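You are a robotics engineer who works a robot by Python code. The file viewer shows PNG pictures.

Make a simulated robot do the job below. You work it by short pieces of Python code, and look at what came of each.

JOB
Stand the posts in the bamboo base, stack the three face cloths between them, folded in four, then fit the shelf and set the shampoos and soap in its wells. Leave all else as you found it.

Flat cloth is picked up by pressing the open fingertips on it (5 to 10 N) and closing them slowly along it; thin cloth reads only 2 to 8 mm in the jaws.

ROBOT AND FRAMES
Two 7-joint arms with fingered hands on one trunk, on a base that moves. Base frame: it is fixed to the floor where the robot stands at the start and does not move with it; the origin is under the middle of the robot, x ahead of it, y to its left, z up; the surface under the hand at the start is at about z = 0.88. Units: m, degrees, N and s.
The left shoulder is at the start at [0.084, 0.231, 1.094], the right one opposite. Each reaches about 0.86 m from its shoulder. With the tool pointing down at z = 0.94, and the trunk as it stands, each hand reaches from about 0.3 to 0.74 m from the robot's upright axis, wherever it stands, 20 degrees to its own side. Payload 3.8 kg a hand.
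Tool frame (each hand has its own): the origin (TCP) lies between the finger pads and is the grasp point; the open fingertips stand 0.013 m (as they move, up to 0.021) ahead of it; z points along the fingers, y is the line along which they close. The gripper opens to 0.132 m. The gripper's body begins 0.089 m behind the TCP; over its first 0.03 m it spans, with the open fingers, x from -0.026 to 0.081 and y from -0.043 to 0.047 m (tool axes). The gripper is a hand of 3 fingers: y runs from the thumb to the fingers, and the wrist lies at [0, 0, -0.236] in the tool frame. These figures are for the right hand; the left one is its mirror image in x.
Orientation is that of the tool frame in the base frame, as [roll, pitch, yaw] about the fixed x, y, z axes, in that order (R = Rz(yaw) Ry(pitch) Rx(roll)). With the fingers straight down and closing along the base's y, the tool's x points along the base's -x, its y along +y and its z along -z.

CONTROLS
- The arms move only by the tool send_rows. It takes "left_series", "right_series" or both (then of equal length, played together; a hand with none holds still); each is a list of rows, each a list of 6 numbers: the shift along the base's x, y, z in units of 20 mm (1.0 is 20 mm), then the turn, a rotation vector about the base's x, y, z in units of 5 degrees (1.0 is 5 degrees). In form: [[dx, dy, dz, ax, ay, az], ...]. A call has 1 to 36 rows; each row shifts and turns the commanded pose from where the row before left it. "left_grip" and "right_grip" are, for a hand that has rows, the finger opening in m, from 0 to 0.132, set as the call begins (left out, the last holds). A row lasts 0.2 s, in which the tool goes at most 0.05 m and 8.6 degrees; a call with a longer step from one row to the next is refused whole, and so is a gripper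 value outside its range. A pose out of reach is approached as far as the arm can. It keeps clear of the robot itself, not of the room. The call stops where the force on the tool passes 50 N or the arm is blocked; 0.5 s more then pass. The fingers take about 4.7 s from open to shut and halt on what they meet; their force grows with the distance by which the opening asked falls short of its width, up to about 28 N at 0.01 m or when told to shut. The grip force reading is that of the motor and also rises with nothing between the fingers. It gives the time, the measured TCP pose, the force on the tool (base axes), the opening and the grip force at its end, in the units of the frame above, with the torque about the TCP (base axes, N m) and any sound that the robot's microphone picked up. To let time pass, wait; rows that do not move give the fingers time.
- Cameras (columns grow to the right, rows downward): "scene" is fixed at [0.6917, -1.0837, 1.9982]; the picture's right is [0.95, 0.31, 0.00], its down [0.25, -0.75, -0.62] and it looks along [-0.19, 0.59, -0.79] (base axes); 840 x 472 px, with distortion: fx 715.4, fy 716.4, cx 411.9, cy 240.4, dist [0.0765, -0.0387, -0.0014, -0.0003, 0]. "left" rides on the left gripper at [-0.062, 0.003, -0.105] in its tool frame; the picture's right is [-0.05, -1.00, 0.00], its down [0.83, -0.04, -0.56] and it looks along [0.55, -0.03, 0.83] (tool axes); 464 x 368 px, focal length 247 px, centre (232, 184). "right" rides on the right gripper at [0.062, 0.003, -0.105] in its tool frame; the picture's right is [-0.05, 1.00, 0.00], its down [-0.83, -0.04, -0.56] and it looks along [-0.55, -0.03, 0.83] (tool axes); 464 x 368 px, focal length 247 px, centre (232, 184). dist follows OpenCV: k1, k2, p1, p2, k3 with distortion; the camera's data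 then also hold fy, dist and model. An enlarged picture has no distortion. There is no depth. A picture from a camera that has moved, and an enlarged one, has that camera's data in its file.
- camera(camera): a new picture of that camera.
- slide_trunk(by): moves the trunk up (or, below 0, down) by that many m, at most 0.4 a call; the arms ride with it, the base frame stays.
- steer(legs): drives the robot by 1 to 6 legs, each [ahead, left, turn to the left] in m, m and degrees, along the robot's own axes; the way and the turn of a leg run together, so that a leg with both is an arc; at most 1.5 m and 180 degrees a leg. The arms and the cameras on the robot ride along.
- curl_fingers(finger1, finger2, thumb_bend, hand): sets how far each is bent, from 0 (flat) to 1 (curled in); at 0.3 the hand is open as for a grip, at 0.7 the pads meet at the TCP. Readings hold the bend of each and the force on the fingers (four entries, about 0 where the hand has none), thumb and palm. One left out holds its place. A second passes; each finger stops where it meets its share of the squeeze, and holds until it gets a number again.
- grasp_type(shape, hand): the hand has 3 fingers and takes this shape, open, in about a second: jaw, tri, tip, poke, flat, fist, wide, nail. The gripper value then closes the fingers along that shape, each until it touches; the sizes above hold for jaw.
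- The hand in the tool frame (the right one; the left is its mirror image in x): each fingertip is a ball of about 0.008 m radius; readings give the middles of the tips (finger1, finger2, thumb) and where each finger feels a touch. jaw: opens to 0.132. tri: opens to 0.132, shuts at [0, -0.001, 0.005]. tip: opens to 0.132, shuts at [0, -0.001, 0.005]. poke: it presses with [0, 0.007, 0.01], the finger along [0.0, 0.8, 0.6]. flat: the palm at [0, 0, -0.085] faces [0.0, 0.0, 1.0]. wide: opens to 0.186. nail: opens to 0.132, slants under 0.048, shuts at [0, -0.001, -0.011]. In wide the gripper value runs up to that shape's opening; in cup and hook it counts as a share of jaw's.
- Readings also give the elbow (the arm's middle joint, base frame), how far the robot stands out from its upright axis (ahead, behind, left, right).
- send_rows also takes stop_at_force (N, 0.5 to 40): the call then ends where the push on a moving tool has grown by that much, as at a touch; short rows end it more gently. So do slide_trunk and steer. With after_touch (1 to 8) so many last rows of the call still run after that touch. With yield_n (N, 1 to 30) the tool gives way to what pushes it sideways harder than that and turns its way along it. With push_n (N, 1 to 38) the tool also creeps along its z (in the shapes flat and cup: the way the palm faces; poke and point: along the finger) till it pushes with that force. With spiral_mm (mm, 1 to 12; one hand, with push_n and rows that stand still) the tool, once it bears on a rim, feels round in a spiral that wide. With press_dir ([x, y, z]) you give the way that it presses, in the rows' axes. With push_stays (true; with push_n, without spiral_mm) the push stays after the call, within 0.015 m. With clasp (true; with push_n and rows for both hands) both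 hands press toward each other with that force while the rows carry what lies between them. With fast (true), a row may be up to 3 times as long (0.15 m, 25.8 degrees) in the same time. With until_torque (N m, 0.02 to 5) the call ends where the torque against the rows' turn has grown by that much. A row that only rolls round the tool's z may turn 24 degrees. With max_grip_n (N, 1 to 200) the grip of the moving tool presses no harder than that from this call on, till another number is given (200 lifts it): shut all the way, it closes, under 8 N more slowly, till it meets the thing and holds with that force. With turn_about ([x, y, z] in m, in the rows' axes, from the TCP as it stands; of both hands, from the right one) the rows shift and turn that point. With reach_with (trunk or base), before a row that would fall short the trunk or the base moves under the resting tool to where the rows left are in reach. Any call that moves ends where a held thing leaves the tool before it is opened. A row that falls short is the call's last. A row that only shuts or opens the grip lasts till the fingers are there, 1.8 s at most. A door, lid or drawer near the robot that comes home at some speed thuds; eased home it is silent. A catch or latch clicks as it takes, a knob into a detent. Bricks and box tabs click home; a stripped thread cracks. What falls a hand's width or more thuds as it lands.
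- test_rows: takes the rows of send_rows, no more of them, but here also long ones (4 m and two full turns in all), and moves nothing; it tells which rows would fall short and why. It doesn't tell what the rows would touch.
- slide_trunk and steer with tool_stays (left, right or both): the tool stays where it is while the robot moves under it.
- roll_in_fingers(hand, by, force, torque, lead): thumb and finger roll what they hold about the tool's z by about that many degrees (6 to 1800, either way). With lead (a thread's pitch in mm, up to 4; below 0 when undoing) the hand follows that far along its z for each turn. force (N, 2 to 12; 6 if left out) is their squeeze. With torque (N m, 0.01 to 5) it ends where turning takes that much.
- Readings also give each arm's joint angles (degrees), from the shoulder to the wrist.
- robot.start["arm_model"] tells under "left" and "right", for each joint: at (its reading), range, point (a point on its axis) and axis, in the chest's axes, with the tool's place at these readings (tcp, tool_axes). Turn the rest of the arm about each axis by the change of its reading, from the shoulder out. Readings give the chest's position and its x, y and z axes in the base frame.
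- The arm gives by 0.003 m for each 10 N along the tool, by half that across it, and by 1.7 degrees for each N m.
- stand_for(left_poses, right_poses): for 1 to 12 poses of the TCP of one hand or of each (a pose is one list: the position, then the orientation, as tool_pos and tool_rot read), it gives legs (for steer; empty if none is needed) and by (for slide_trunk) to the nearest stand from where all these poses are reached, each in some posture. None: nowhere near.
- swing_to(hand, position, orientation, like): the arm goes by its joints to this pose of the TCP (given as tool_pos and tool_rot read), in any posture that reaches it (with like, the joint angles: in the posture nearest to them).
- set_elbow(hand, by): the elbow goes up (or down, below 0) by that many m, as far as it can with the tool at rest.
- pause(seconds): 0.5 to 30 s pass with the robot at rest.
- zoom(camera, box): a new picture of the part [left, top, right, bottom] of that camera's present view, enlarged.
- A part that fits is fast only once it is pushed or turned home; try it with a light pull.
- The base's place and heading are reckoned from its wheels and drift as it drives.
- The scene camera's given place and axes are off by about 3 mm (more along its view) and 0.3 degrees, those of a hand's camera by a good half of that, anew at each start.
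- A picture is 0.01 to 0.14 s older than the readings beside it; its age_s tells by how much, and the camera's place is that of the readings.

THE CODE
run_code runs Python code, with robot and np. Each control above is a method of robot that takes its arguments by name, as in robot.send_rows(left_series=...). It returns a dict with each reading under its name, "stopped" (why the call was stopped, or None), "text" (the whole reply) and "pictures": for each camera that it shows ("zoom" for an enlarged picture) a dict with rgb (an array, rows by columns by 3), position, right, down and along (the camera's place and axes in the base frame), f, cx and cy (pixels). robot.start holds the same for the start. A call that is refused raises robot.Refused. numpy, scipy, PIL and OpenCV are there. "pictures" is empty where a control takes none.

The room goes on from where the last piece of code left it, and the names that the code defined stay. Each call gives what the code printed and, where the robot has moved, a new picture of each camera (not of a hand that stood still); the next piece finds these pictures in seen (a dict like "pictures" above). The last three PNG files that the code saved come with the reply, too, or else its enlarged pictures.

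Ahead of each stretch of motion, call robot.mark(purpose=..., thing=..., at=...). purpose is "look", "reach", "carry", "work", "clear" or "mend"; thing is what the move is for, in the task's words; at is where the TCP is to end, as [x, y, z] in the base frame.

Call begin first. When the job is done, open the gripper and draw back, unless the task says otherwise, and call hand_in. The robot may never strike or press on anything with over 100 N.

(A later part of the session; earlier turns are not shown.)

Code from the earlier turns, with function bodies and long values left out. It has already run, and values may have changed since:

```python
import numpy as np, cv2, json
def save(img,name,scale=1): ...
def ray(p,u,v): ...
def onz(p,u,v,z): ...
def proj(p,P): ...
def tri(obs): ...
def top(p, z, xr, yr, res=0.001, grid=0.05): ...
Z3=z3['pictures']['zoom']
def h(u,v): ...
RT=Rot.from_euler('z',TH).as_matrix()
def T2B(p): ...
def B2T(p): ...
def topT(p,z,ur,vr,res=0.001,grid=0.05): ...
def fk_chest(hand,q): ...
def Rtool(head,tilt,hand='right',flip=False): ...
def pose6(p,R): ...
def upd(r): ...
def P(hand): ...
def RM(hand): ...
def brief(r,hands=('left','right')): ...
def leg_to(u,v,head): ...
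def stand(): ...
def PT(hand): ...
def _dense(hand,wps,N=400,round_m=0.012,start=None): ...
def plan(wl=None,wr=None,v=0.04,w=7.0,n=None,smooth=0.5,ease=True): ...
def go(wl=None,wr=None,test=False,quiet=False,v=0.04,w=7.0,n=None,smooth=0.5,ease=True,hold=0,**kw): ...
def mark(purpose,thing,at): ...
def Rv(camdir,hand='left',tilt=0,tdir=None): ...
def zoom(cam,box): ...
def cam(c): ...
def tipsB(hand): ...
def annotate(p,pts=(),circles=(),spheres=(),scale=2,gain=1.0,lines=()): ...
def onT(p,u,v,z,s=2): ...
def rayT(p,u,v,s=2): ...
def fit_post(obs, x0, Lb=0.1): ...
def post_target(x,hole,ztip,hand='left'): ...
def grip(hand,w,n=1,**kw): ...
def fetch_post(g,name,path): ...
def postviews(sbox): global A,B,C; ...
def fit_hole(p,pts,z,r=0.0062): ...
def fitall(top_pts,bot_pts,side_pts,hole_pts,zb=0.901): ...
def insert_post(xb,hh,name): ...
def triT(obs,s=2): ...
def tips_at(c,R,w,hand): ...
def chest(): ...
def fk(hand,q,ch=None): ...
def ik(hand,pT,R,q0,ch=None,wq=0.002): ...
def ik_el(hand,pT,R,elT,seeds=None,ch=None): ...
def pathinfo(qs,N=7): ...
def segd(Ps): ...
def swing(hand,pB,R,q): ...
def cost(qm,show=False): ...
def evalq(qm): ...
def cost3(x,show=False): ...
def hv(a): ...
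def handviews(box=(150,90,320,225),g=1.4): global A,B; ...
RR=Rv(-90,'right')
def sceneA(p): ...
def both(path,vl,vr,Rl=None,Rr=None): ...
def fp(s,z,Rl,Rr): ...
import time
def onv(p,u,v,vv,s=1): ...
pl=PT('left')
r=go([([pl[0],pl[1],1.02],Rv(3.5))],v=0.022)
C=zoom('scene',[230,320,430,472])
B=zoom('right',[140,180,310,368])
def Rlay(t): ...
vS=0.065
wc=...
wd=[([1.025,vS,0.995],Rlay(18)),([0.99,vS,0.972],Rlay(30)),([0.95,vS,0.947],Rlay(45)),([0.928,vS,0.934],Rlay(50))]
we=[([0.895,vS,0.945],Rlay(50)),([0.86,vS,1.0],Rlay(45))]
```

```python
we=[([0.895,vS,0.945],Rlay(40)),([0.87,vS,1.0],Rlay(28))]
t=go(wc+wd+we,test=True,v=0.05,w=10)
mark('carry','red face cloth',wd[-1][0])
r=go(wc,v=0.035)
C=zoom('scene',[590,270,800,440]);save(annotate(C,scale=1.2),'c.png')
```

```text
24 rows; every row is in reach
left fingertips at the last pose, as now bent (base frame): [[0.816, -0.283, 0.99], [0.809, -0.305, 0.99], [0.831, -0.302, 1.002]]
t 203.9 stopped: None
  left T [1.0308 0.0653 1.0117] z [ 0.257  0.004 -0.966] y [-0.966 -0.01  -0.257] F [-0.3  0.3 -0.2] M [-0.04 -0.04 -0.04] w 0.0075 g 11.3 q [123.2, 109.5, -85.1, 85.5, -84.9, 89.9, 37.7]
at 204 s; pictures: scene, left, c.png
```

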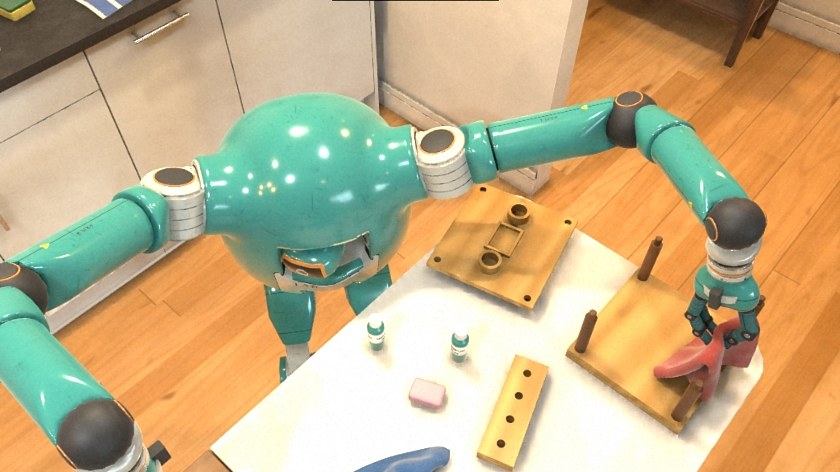

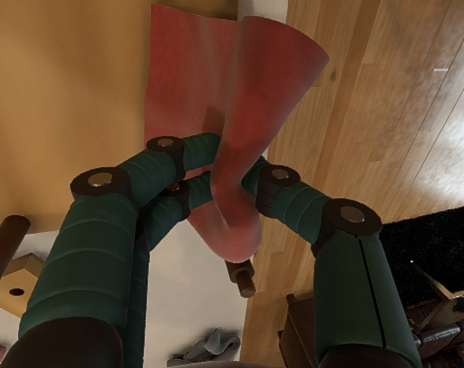

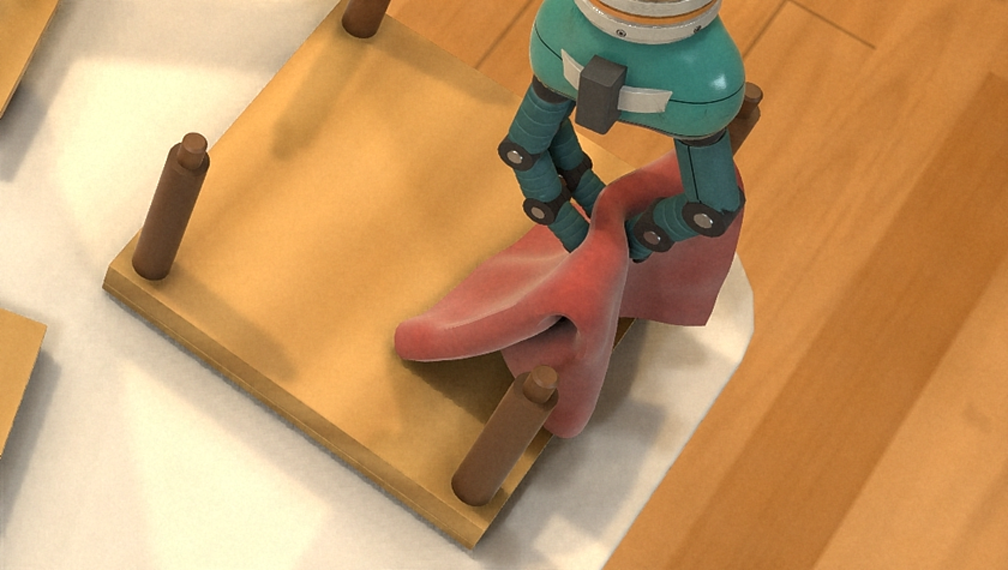

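```python
mark('mend','red face cloth',[1.065,vS,1.06])
r=go([([1.035,vS,1.045],Rlay(15)),([1.065,vS,1.06],Rlay(15))],v=0.018)
time.sleep(1.0)
C=zoom('scene',[630,260,840,430]);save(annotate(C,scale=1.2),'c.png')
```

```text
t 205.5 stopped: None
  left T [1.0646 0.0645 1.0603] z [ 0.262  0.005 -0.965] y [-0.965 -0.019 -0.262] F [-0.7  0.5 -0.3] M [-0.06 -0.09 -0.06] w 0.0075 g 11.7 q [132.8, 101.6, -88.9, 69.9, -86.9, 95.9, 31.0]
at 207 s; pictures: scene, left, c.png
```

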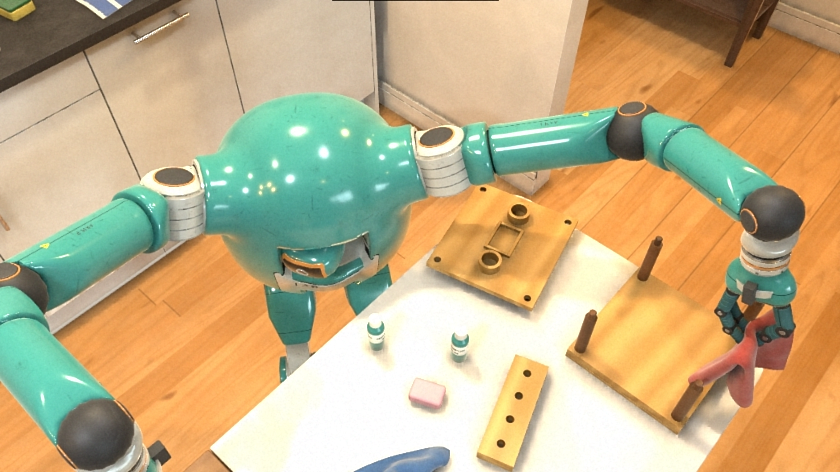

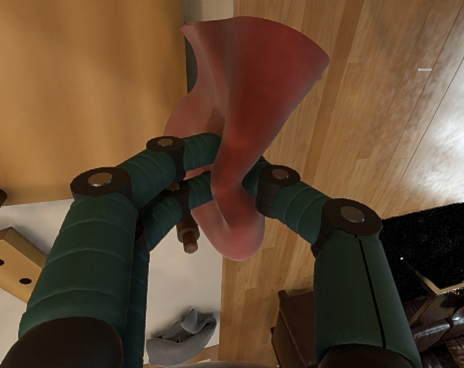

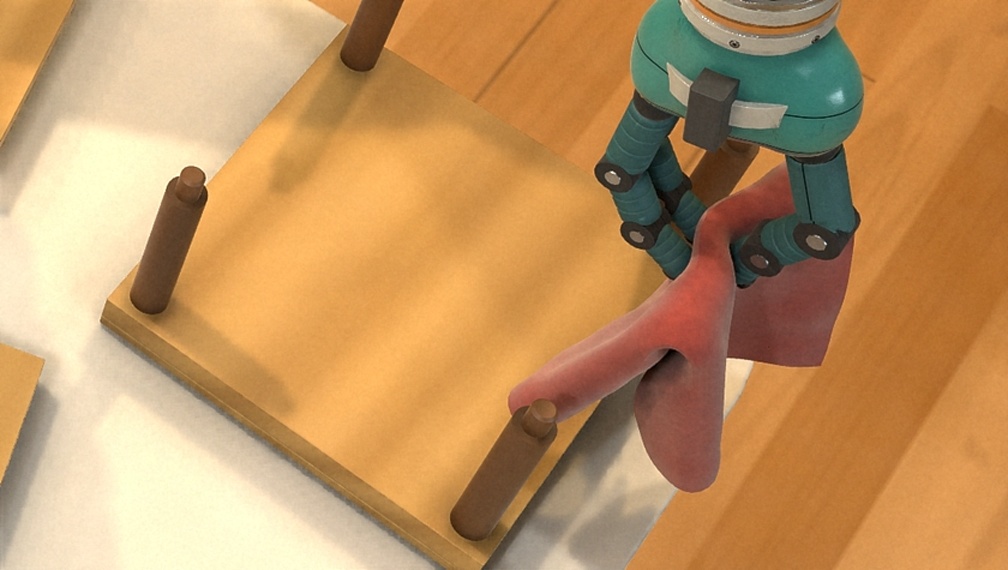

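```python
wd=[([1.062,vS,1.03],Rlay(42)),([1.05,vS,0.99],Rlay(48)),([1.01,vS,0.958],Rlay(50)),([0.965,vS,0.942],Rlay(50)),([0.930,vS,0.936],Rlay(50))]
t=go(wd,test=True,v=0.018)
if 'every row is in reach' in t['text']:
    mark('carry','red face cloth',wd[-1][0])
    r=go(wd,v=0.018,w=6)
    C=zoom('scene',[570,260,780,430]);save(annotate(C,scale=1.2),'c.png')
```

```text
16 rows; every row is in reach
left fingertips at the last pose, as now bent (base frame): [[0.875, -0.309, 0.924], [0.867, -0.331, 0.924], [0.884, -0.326, 0.941]]
t 210.4 stopped: None
  left T [0.9292 0.0651 0.9357] z [ 0.764  0.01  -0.645] y [-0.645 -0.015 -0.764] F [-0.5  0.9  0.8] M [-0.09  0.05 -0.14] w 0.0075 g 12.0 q [120.4, 138.9, -103.9, 143.3, -136.2, 61.9, 81.6]
at 210 s; pictures: scene, left, c.png
```

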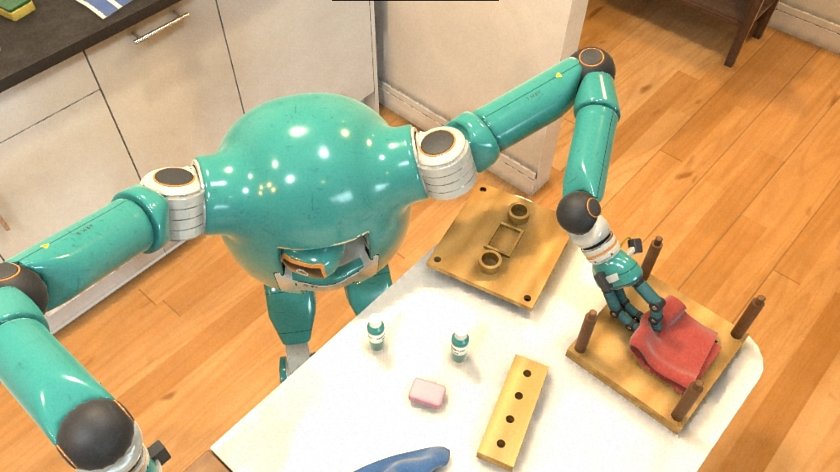

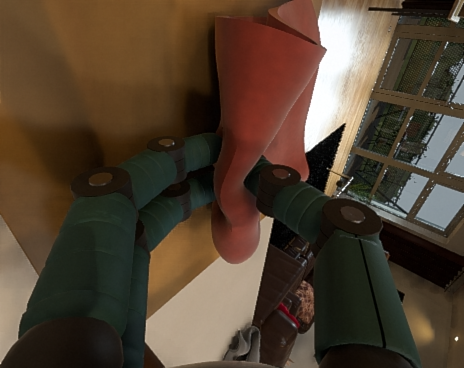

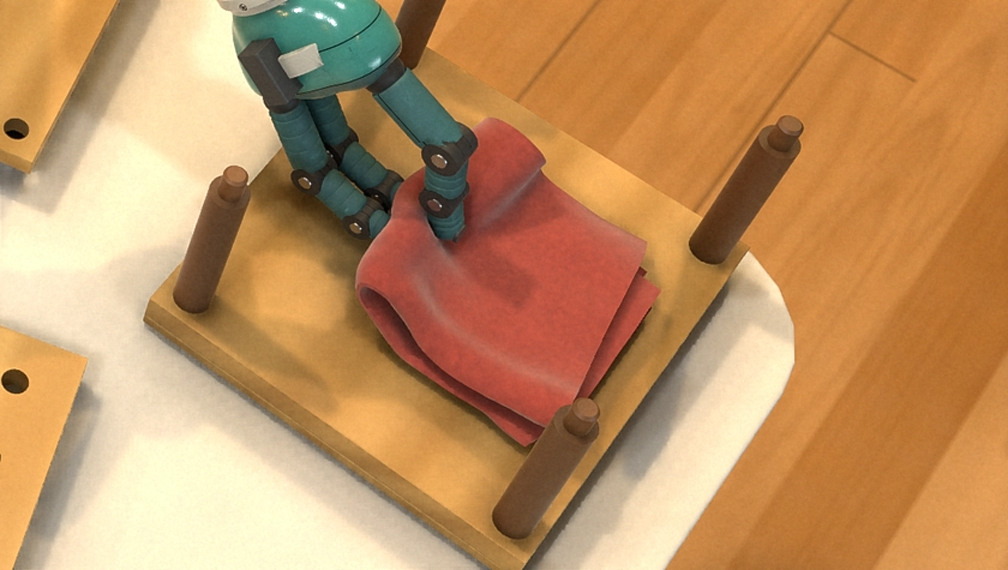

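```python
OFFB=np.array([-0.008,0.014,0.002])
def sceneB(p):
    q=dict(p);q['position']=np.array(p['position'])+T2B(OFFB);return q
print(onT(sceneB(C),658,290,0.906,1.2),onT(sceneB(C),527,445,0.906,1.2),onT(sceneB(C),710,250,0.902,1.2),onT(sceneB(C),194,300,0.902,1.2))
r=go([([0.913,vS,0.935],Rlay(42))],n=3,quiet=True)
mark('clear','red face cloth',[0.87,vS,1.0])
r=go([([0.905,vS,0.945],Rlay(40))],n=5,ease=False,left_grip=0.034)
r=go([([0.872,vS,0.955],Rlay(31)),([0.862,vS,1.0],Rlay(22)),([0.87,vS,1.06],Rlay(10))],v=0.018)
C=zoom('scene',[570,260,780,430]);save(annotate(C,scale=1.2),'c.png')
```

```text
[1.0378 0.1295 0.906 ] [1.0319 0.0061 0.906 ] [1.0463 0.1728 0.902 ] [ 0.8636 -0.0344  0.902 ]
t 212.8 stopped: None
  left T [0.9053 0.0652 0.9455] z [ 0.648  0.012 -0.762] y [-0.761 -0.011 -0.648] F [-0.7  0.6  0.6] M [-0.07 -0.04 -0.06] w 0.036 g 0.0 q [120.3, 139.5, -95.0, 141.9, -116.8, 67.6, 71.5]
t 215.2 stopped: None
  left T [0.8699 0.0652 1.0597] z [ 0.169 -0.    -0.986] y [-0.986 -0.018 -0.168] F [-0.4  0.2 -0.1] M [-0.03 -0.09 -0.01] w 0.036 g 0.1 q [126.5, 124.5, -72.0, 113.0, -73.6, 106.7, 54.0]
at 215 s; pictures: scene, left, c.png
```

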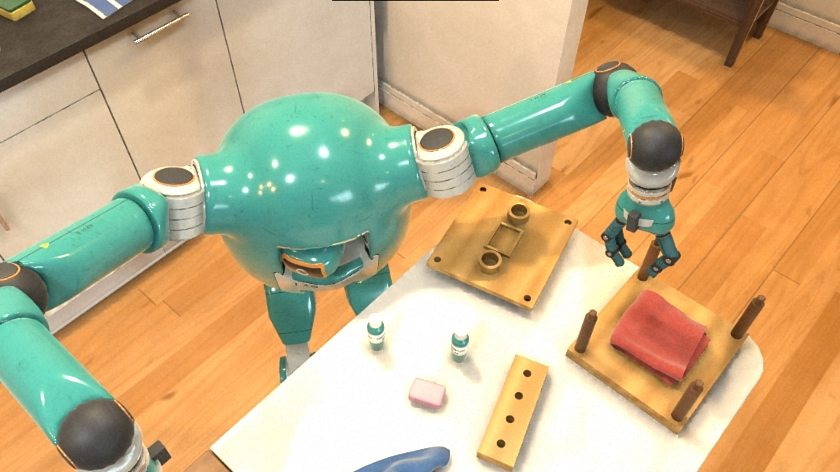

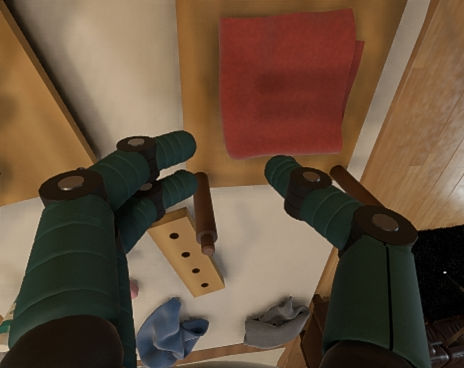

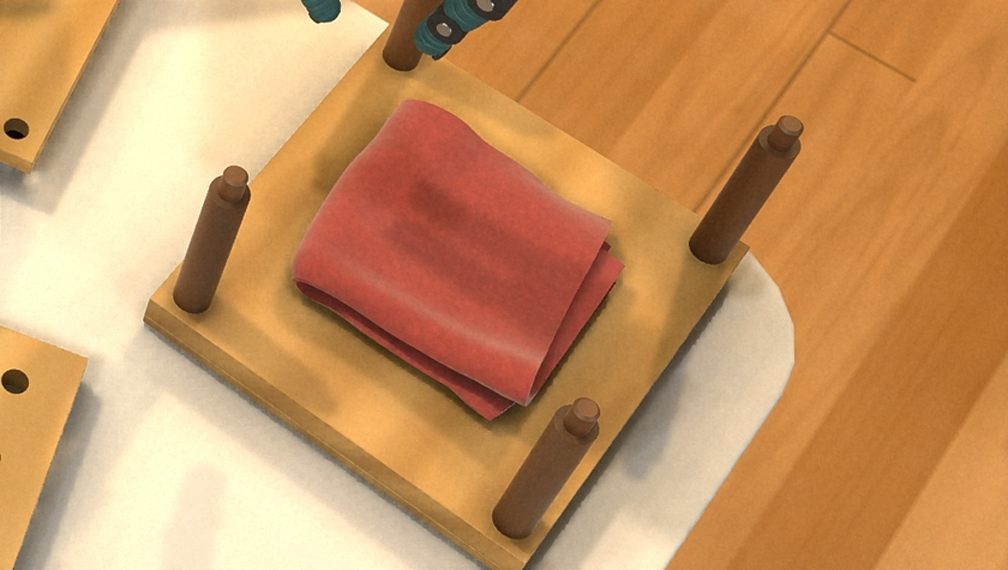

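```python
A=zoom('left',[120,285,230,368]);G=zoom('left',[230,280,330,360]);B=zoom('right',[100,200,210,320]);C=zoom('scene',[340,430,470,472])
save(annotate(A,gain=1.6),'a.png');save(annotate(G,gain=1.6),'b.png');save(annotate(B,gain=1.6),'c.png')
BlueL=A;GrayL=G;BlueR=B
```

```text
at 215 s; pictures: a.png, b.png, c.png
```

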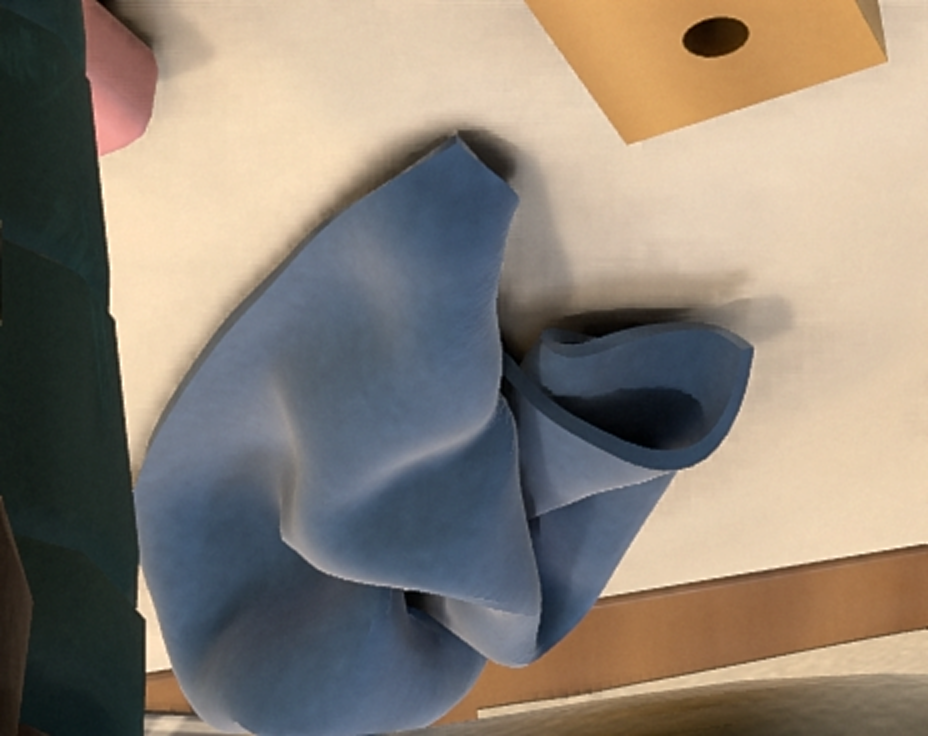

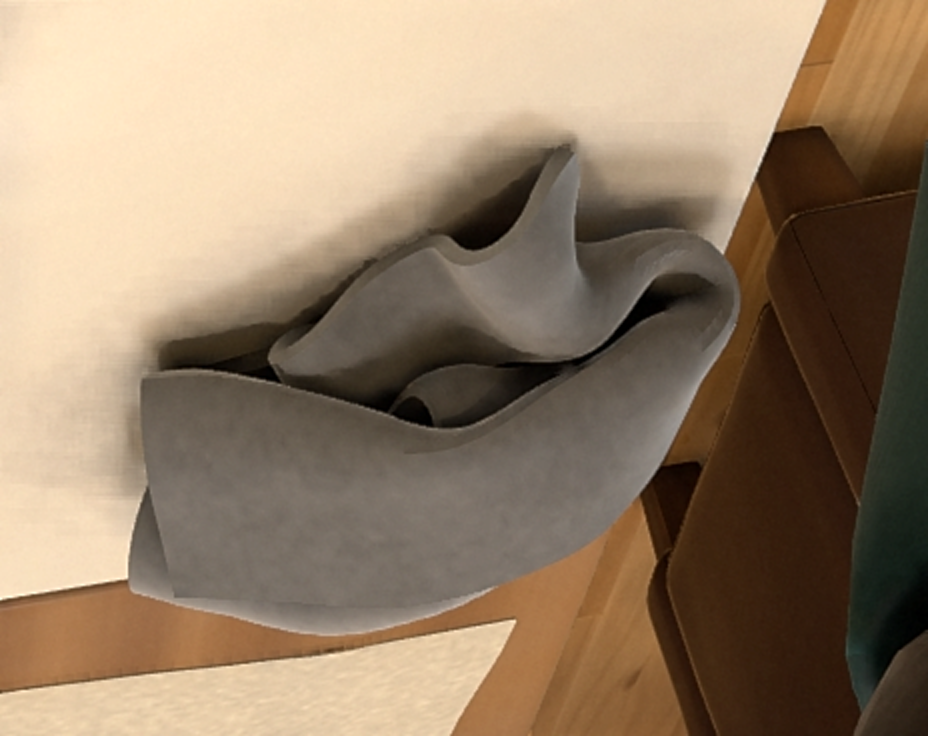

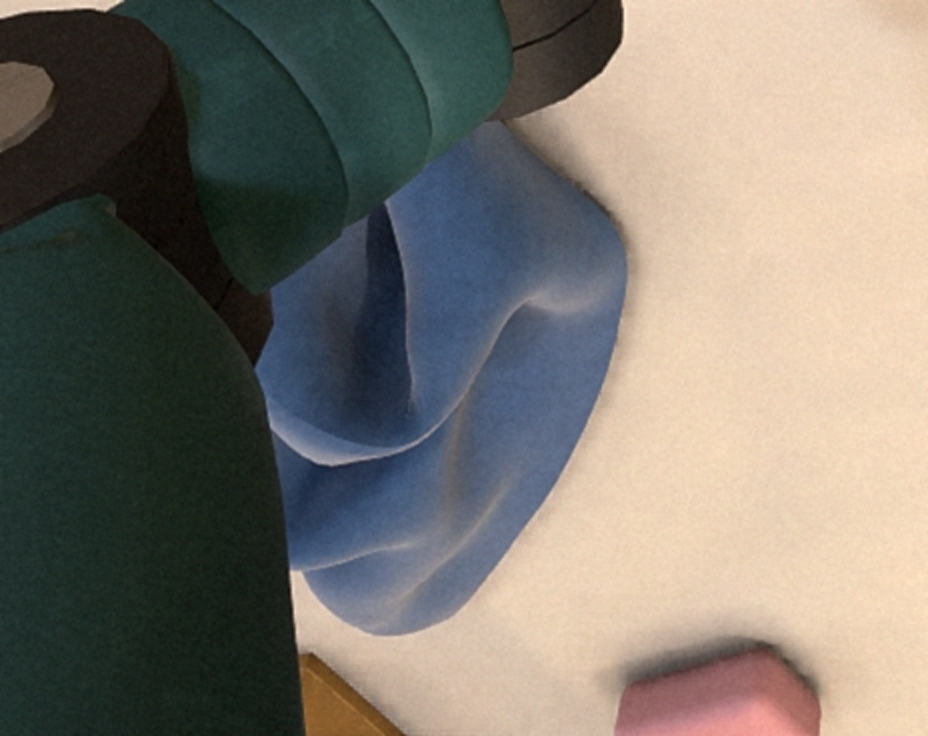

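```python
wl=[([0.85,-0.06,1.07],Rv(78)),([0.82,-0.28,1.03],Rv(50)),([0.812,-0.365,0.975],Rv(42))]
wr=[([0.65,-0.66,1.04],RR),([0.73,-0.56,1.01],Rv(-72,'right')),([0.76,-0.535,0.975],Rv(-65,'right'))]
t=go(wl,wr,test=True)
if 'every row is in reach' in t['text']:
    mark('reach','blue face cloth',[0.812,-0.365,0.895])
    r=go(wl,wr,left_grip=0.03,right_grip=0.03,max_grip_n=200)
    handviews((110,30,370,236),1.7)
```

```text
14 rows; every row is in reach
left fingertips at the last pose, as now bent (base frame): [[0.594, -0.638, 0.97], [0.572, -0.646, 0.97], [0.599, -0.692, 0.971]]
right fingertips at the last pose, as now bent (base frame): [[0.451, -0.811, 0.97], [0.451, -0.787, 0.97], [0.498, -0.799, 0.971]]
t 218.3 stopped: None
  left T [ 0.8117 -0.3655  0.9748] z [ 0.005  0.005 -1.   ] y [-0.672  0.741 -0.   ] F [-0.   0.1 -0.1] M [-0.01 -0.02  0.  ] w 0.0296 g 0.0 q [124.5, 53.4, -74.9, 85.7, -76.5, 97.5, 47.4]
  right T [ 0.7598 -0.5345  0.9746] z [-0.002  0.001 -1.   ] y [-0.906 -0.423  0.002] F [-0.1  0.4 -0.4] M [-0.06 -0.02  0.  ] w 0.0299 g 0.1 q [129.7, 42.2, -83.2, 65.4, -73.5, 94.8, -7.6]
at 218 s; pictures: scene, right, left, a.png, b.png
```

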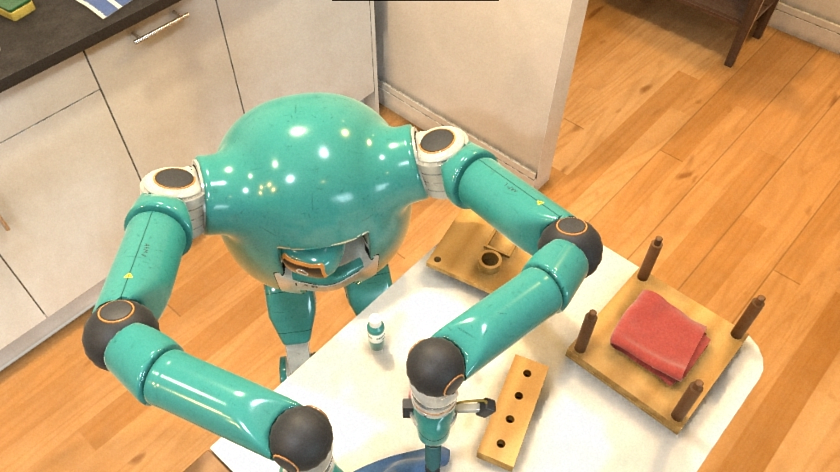

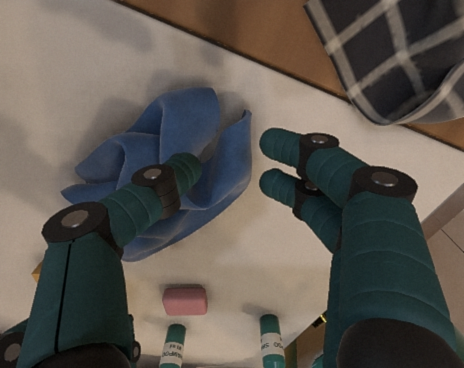

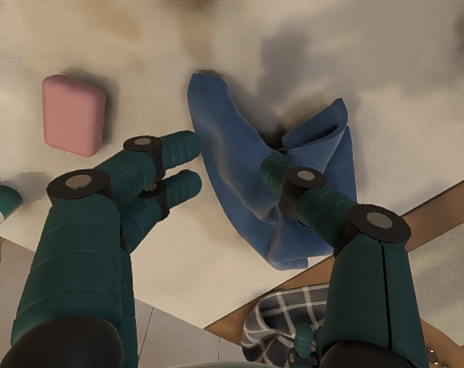

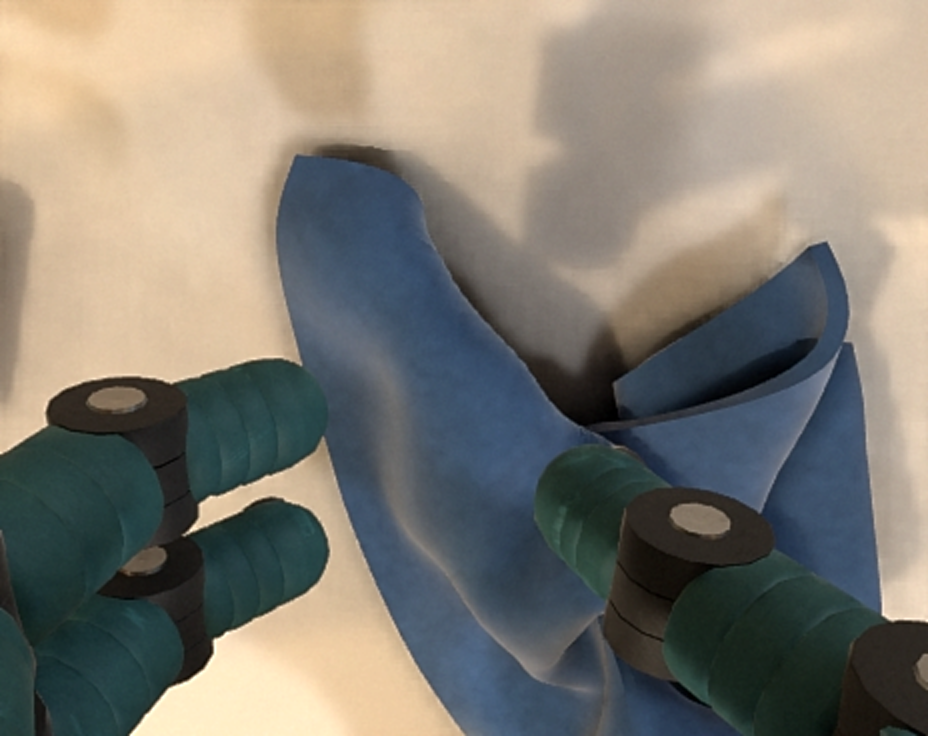

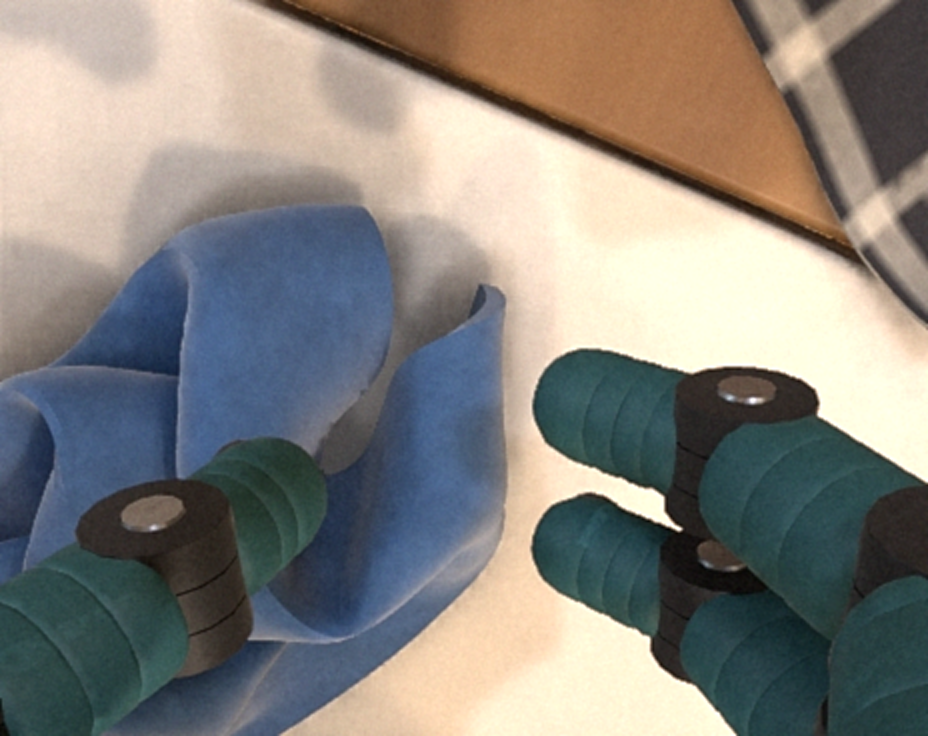

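```python
A=zoom('left',[165,60,275,147]);B=zoom('right',[190,85,290,190]);C=zoom('scene',[380,435,465,472]);D=zoom('left',[230,200,340,287])
save(annotate(A,gain=1.6),'a.png');save(annotate(B,gain=1.5),'b.png');save(annotate(D,gain=1.5),'c.png')
```

```text
at 218 s; pictures: a.png, b.png, c.png
```

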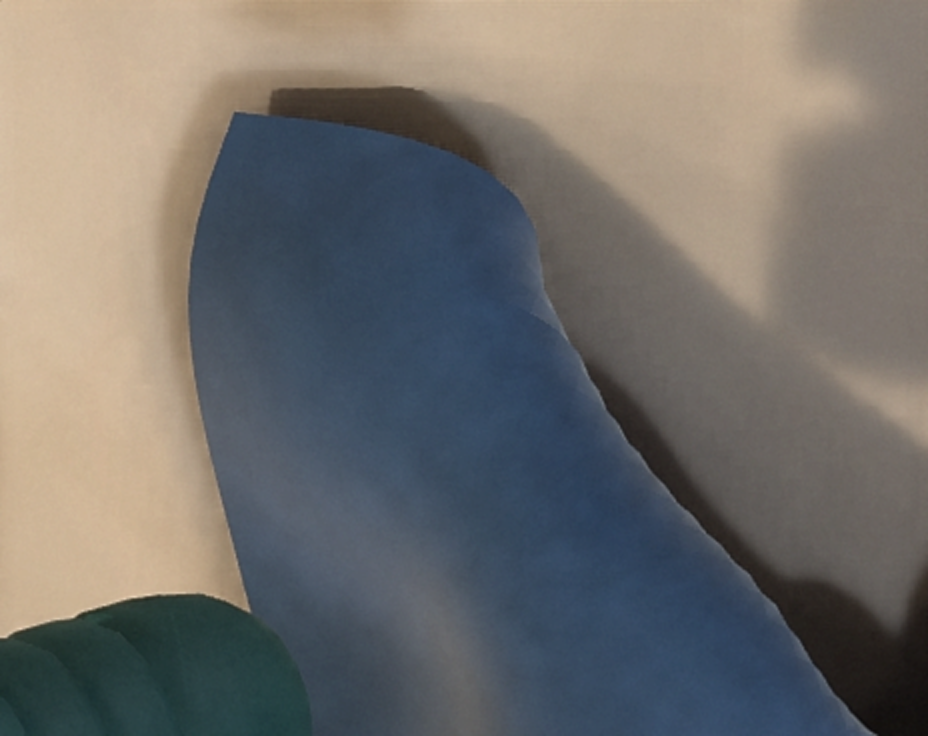

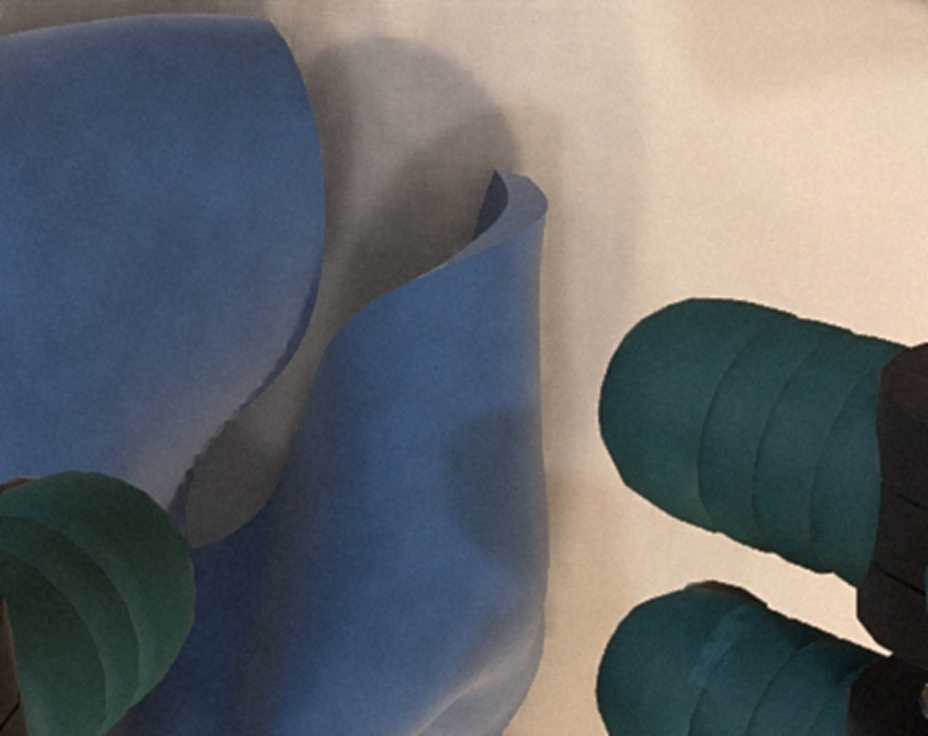

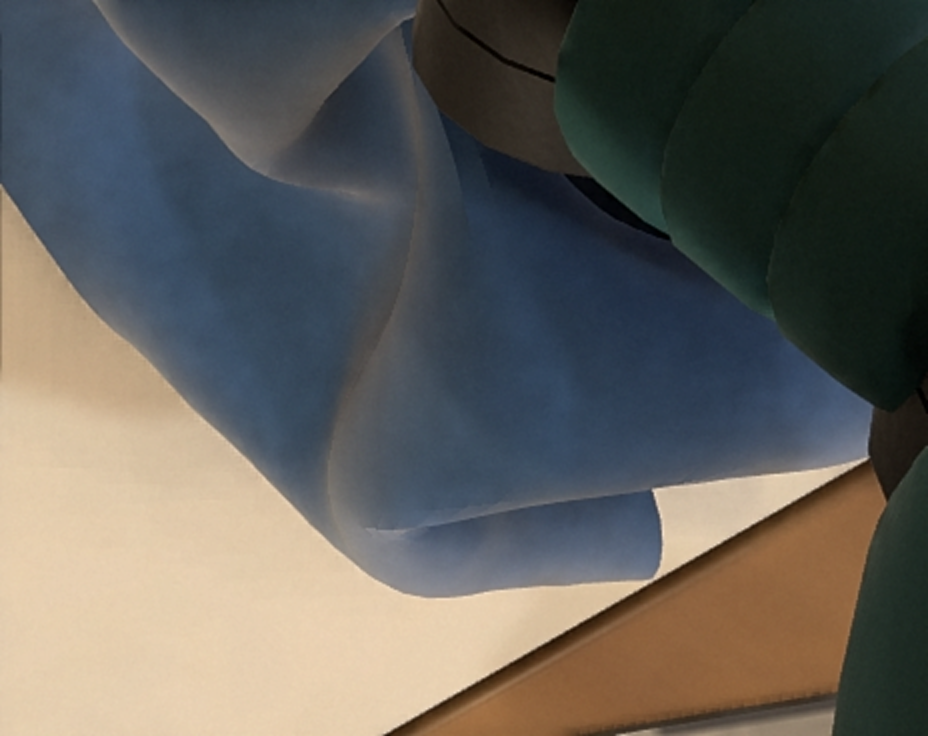

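```python
print('B1',triT([(A,234,112),(BlueL,457,133)]))
Lp=cam('left');Rp=cam('right')
print('B1 scene',tri([(A,117,56),(sceneA(Z3),393,418)])[0]@RT)
for z in(0.885,0.895): print(z,[onT(A,*q,z) for q in[(234,112),(188,290),(205,440),(520,200),(545,290),(640,460)]])
print('B2 tip',triT([(B,540,205),(D,655,560)]),'arch',triT([(B,330,345),(D,655,495)]))
for z in(0.885,0.90): print(z,[onT(B,*q,z) for q in[(497,170),(545,205),(330,345),(543,420),(285,470),(548,560),(195,545),(322,250)]])
save(topT(Rp,0.895,(0.68,0.92),(-0.60,-0.30),0.00035,0.02),'a.png')
save(topT(Lp,0.89,(0.68,0.92),(-0.60,-0.30),0.00035,0.02),'b.png')
```

```text
B1 (array([ 0.8134, -0.3256,  0.8769]), [2.6, 2.6])
B1 scene [ 0.8121 -0.3258  0.8729]
0.885 [array([ 0.8125, -0.3256,  0.885 ]), array([ 0.7981, -0.3324,  0.885 ]), array([ 0.7887, -0.3422,  0.885 ]), array([ 0.8249, -0.3481,  0.885 ]), array([ 0.821 , -0.3551,  0.885 ]), array([ 0.8164, -0.3723,  0.885 ])]
0.895 [array([ 0.8146, -0.3255,  0.895 ]), array([ 0.801 , -0.3319,  0.895 ]), array([ 0.7921, -0.3412,  0.895 ]), array([ 0.8264, -0.3468,  0.895 ]), array([ 0.8227, -0.3534,  0.895 ]), array([ 0.8184, -0.3698,  0.895 ])]
B2 tip (array([ 0.7511, -0.5442,  0.9004]), [3.1, 3.1]) arch (array([ 0.7649, -0.524 ,  0.9084]), [1.1, 1.1])
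0.885 [array([ 0.7511, -0.5409,  0.885 ]), array([ 0.7444, -0.5393,  0.885 ]), array([ 0.7612, -0.5143,  0.885 ]), array([ 0.7336, -0.5149,  0.885 ]), array([ 0.7605, -0.4967,  0.885 ]), array([ 0.7248, -0.4973,  0.885 ]), array([ 0.7676, -0.4824,  0.885 ]), array([ 0.7661, -0.5248,  0.885 ])]
0.9 [array([ 0.7536, -0.5448,  0.9   ]), array([ 0.7474, -0.5433,  0.9   ]), array([ 0.7629, -0.5203,  0.9   ]), array([ 0.7374, -0.5209,  0.9   ]), array([ 0.7623, -0.5041,  0.9   ]), array([ 0.7293, -0.5046,  0.9   ]), array([ 0.7688, -0.4908,  0.9   ]), array([ 0.7674, -0.53  ,  0.9   ])]
at 218 s; pictures: a.png, b.png
```

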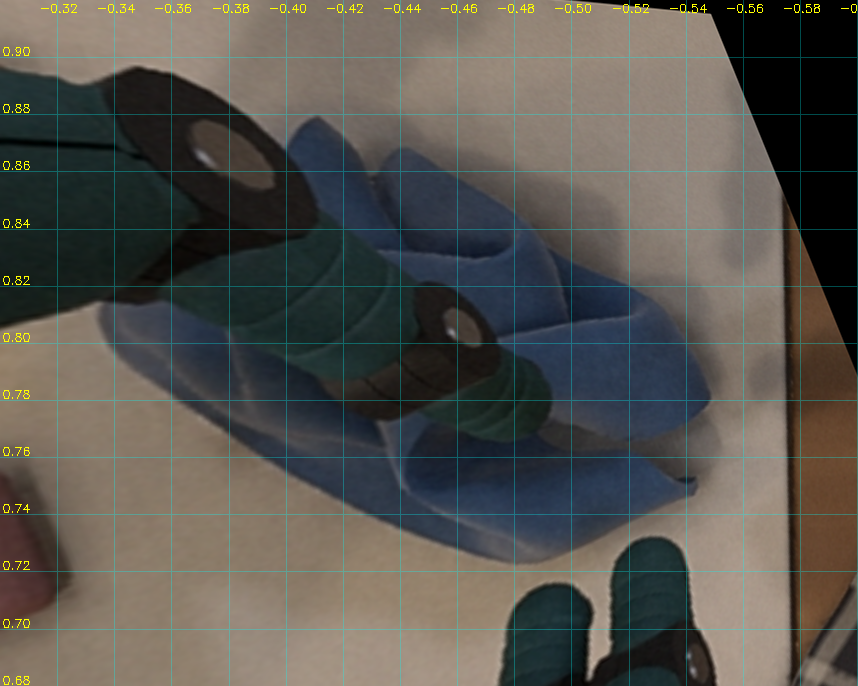

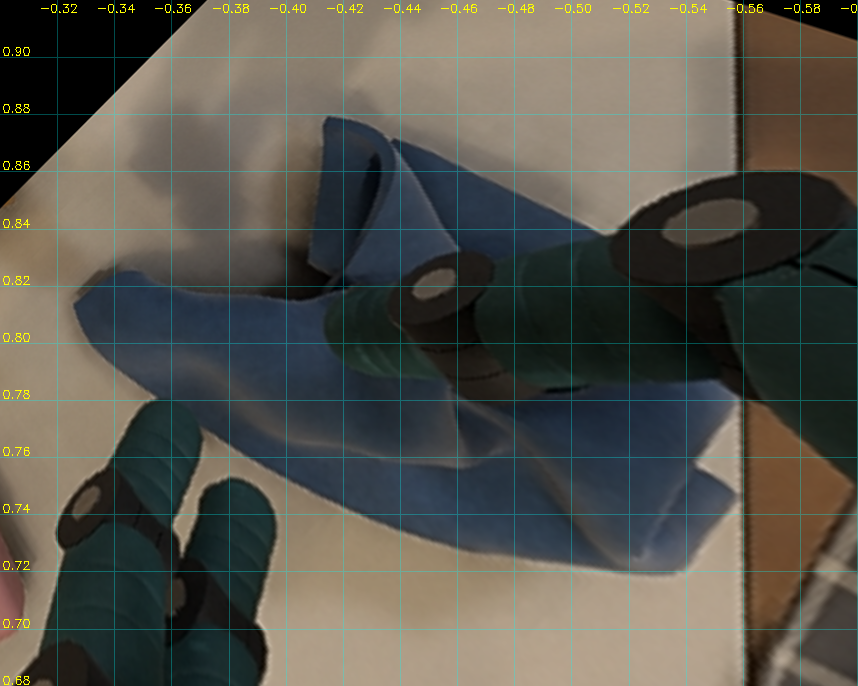

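```python
cL=np.array([0.803,-0.352,0.897]);RcL=Rv(65,'left',0.8,155)
cR=np.array([0.741,-0.5245,0.898]);RcR=Rv(-80,'right',0.8,190)
mark('reach','blue face cloth',cL)
r=go([(cL+[0,0,0.035],RcL),(cL,RcL)],[(cR+[-0.003,0,0.035],RcR),(cR,RcR)],v=0.018,left_grip=0.039,right_grip=0.028,smooth=0.3)
handviews((130,70,350,245),1.7)
```

```text
t 220.3 stopped: None
  left T [ 0.8035 -0.3521  0.897 ] z [-0.012  0.004 -1.   ] y [-0.906  0.423  0.012] F [ 0.1  0.  -0.2] M [-0.01 -0.01  0.  ] w 0.038 g 0.0 q [117.6, 55.7, -78.1, 93.6, -80.1, 89.1, 73.1]
  right T [ 0.7409 -0.5249  0.8976] z [-0.013 -0.006 -1.   ] y [-0.985 -0.174  0.014] F [ 0.   0.2 -0.2] M [-0.04  0.    0.  ] w 0.0284 g 0.0 q [124.6, 44.8, -87.5, 76.7, -75.6, 85.9, 13.4]
at 220 s; pictures: scene, right, left, a.png, b.png
```

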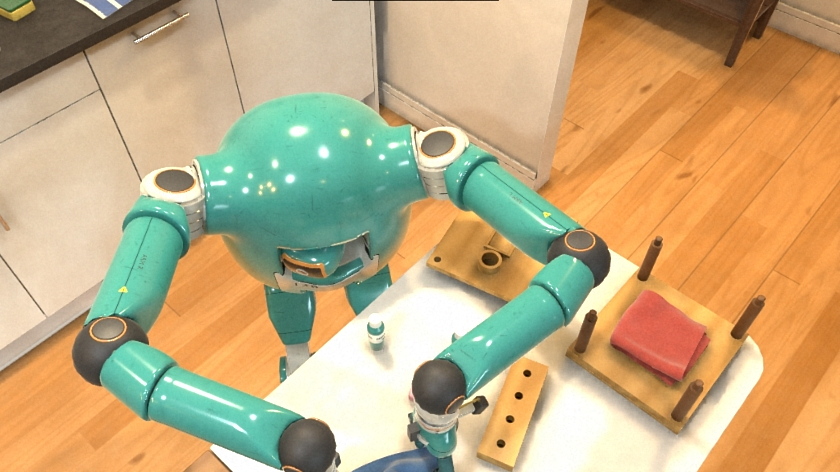

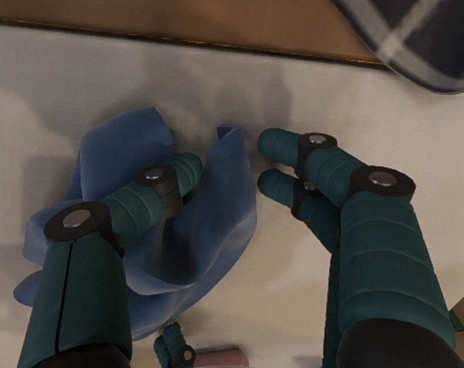

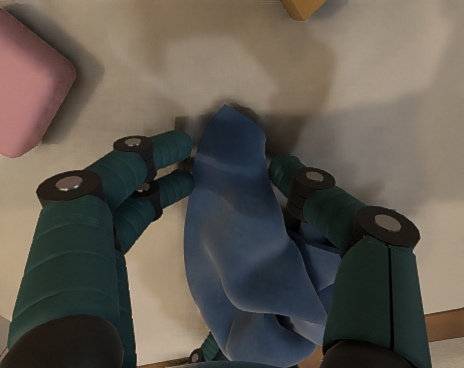

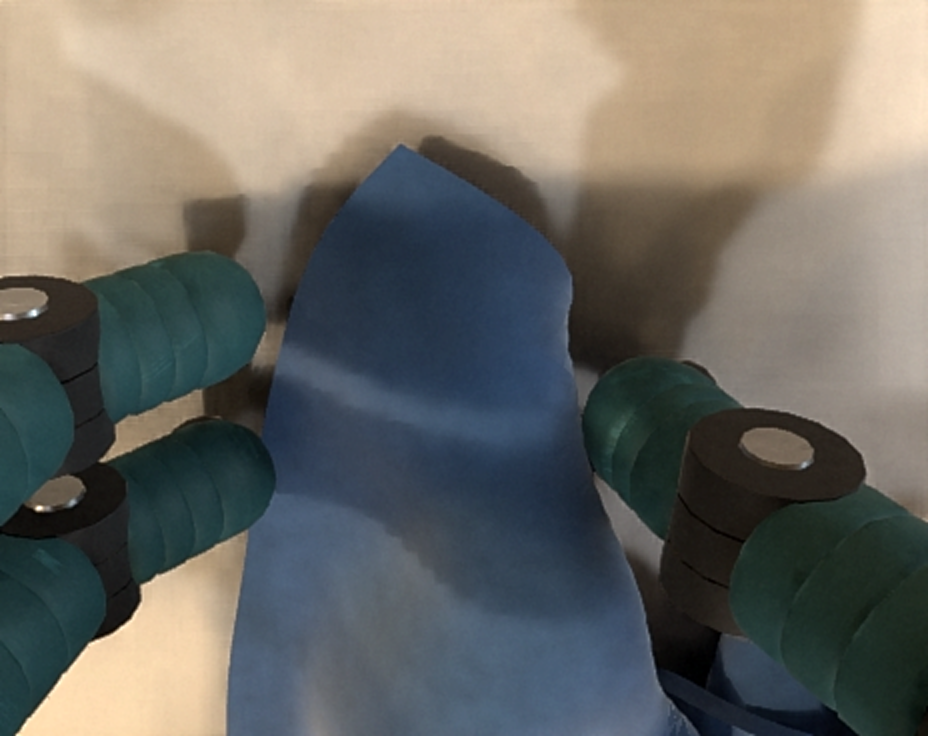

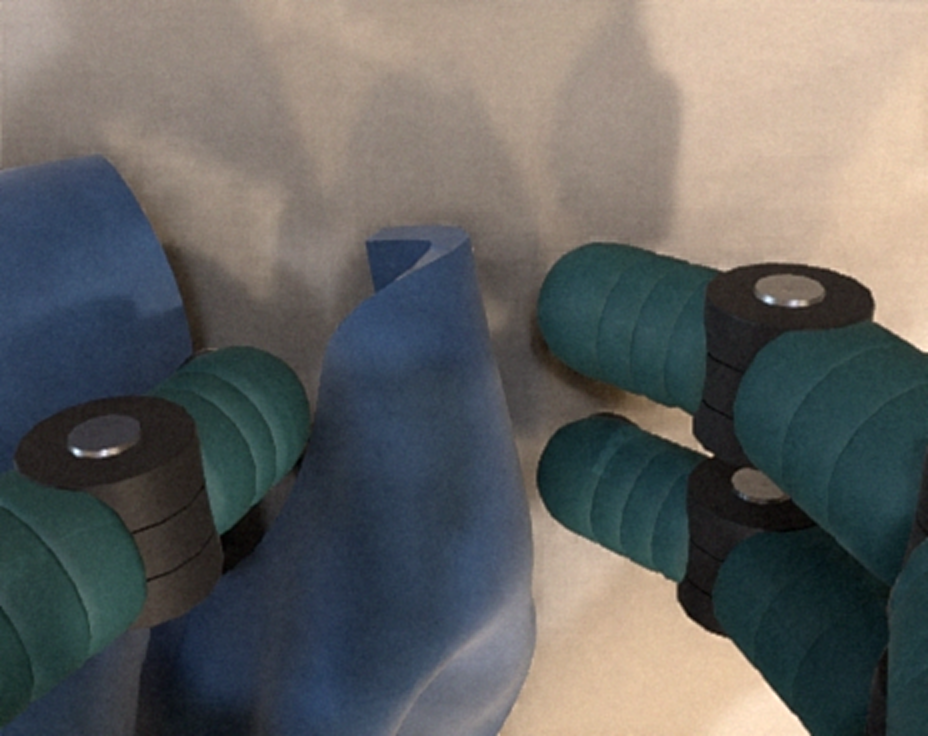

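```python
mark('work','blue face cloth',cL)
r=upd(robot.send_rows(left_series=[[0]*6]*3,right_series=[[0]*6]*3,push_n=4));brief(r)
r=upd(robot.send_rows(left_series=[[0]*6]*7,right_series=[[0]*6]*7,push_n=4,left_grip=0.0,right_grip=0.0));brief(r);print(r['left_fingertips'],r['right_fingertips'])
handviews((150,90,320,225),1.7)
```

```text
t 221.4 stopped: None
  left T [ 0.8037 -0.3522  0.8924] z [-0.011  0.001 -1.   ] y [-0.906  0.423  0.01 ] F [0.1 0.2 2. ] M [-0.03 -0.05  0.01] w 0.0383 g 0.1 q [117.2, 55.6, -78.3, 93.7, -80.5, 88.6, 73.1]
  right T [ 0.7408 -0.525   0.8934] z [-0.013 -0.004 -1.   ] y [-0.985 -0.174  0.014] F [-0.2  0.2 -0.2] M [-0.03 -0.03 -0.01] w 0.0284 g 0.1 q [124.2, 44.8, -87.6, 76.8, -75.8, 85.5, 13.5]
t 225.6 stopped: None
  left T [ 0.8033 -0.3522  0.8928] z [-0.012  0.004 -1.   ] y [-0.906  0.423  0.012] F [-0.9  0.6  4.5] M [ 0.07 -0.   -0.01] w 0.0 g 27.7 q [117.2, 55.5, -78.2, 93.6, -80.5, 88.8, 73.1]
  right T [ 0.7407 -0.5246  0.8935] z [-0.01  -0.005 -1.   ] y [-0.985 -0.174  0.01 ] F [ 0.5 -0.3  3.4] M [-0.03 -0.    0.03] w 0.0 g 28.1 q [124.1, 44.9, -87.5, 77.0, -76.0, 85.4, 13.6]
[[-0.0124, 0.0066, 0.0059], [0.0119, 0.0058, 0.0058], [-0.0006, -0.0101, 0.0034]] [[0.0121, 0.0039, 0.0054], [-0.0125, 0.006, 0.0051], [0.0008, -0.01, 0.0037]]
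at 226 s; pictures: scene, right, left, a.png, b.png
```

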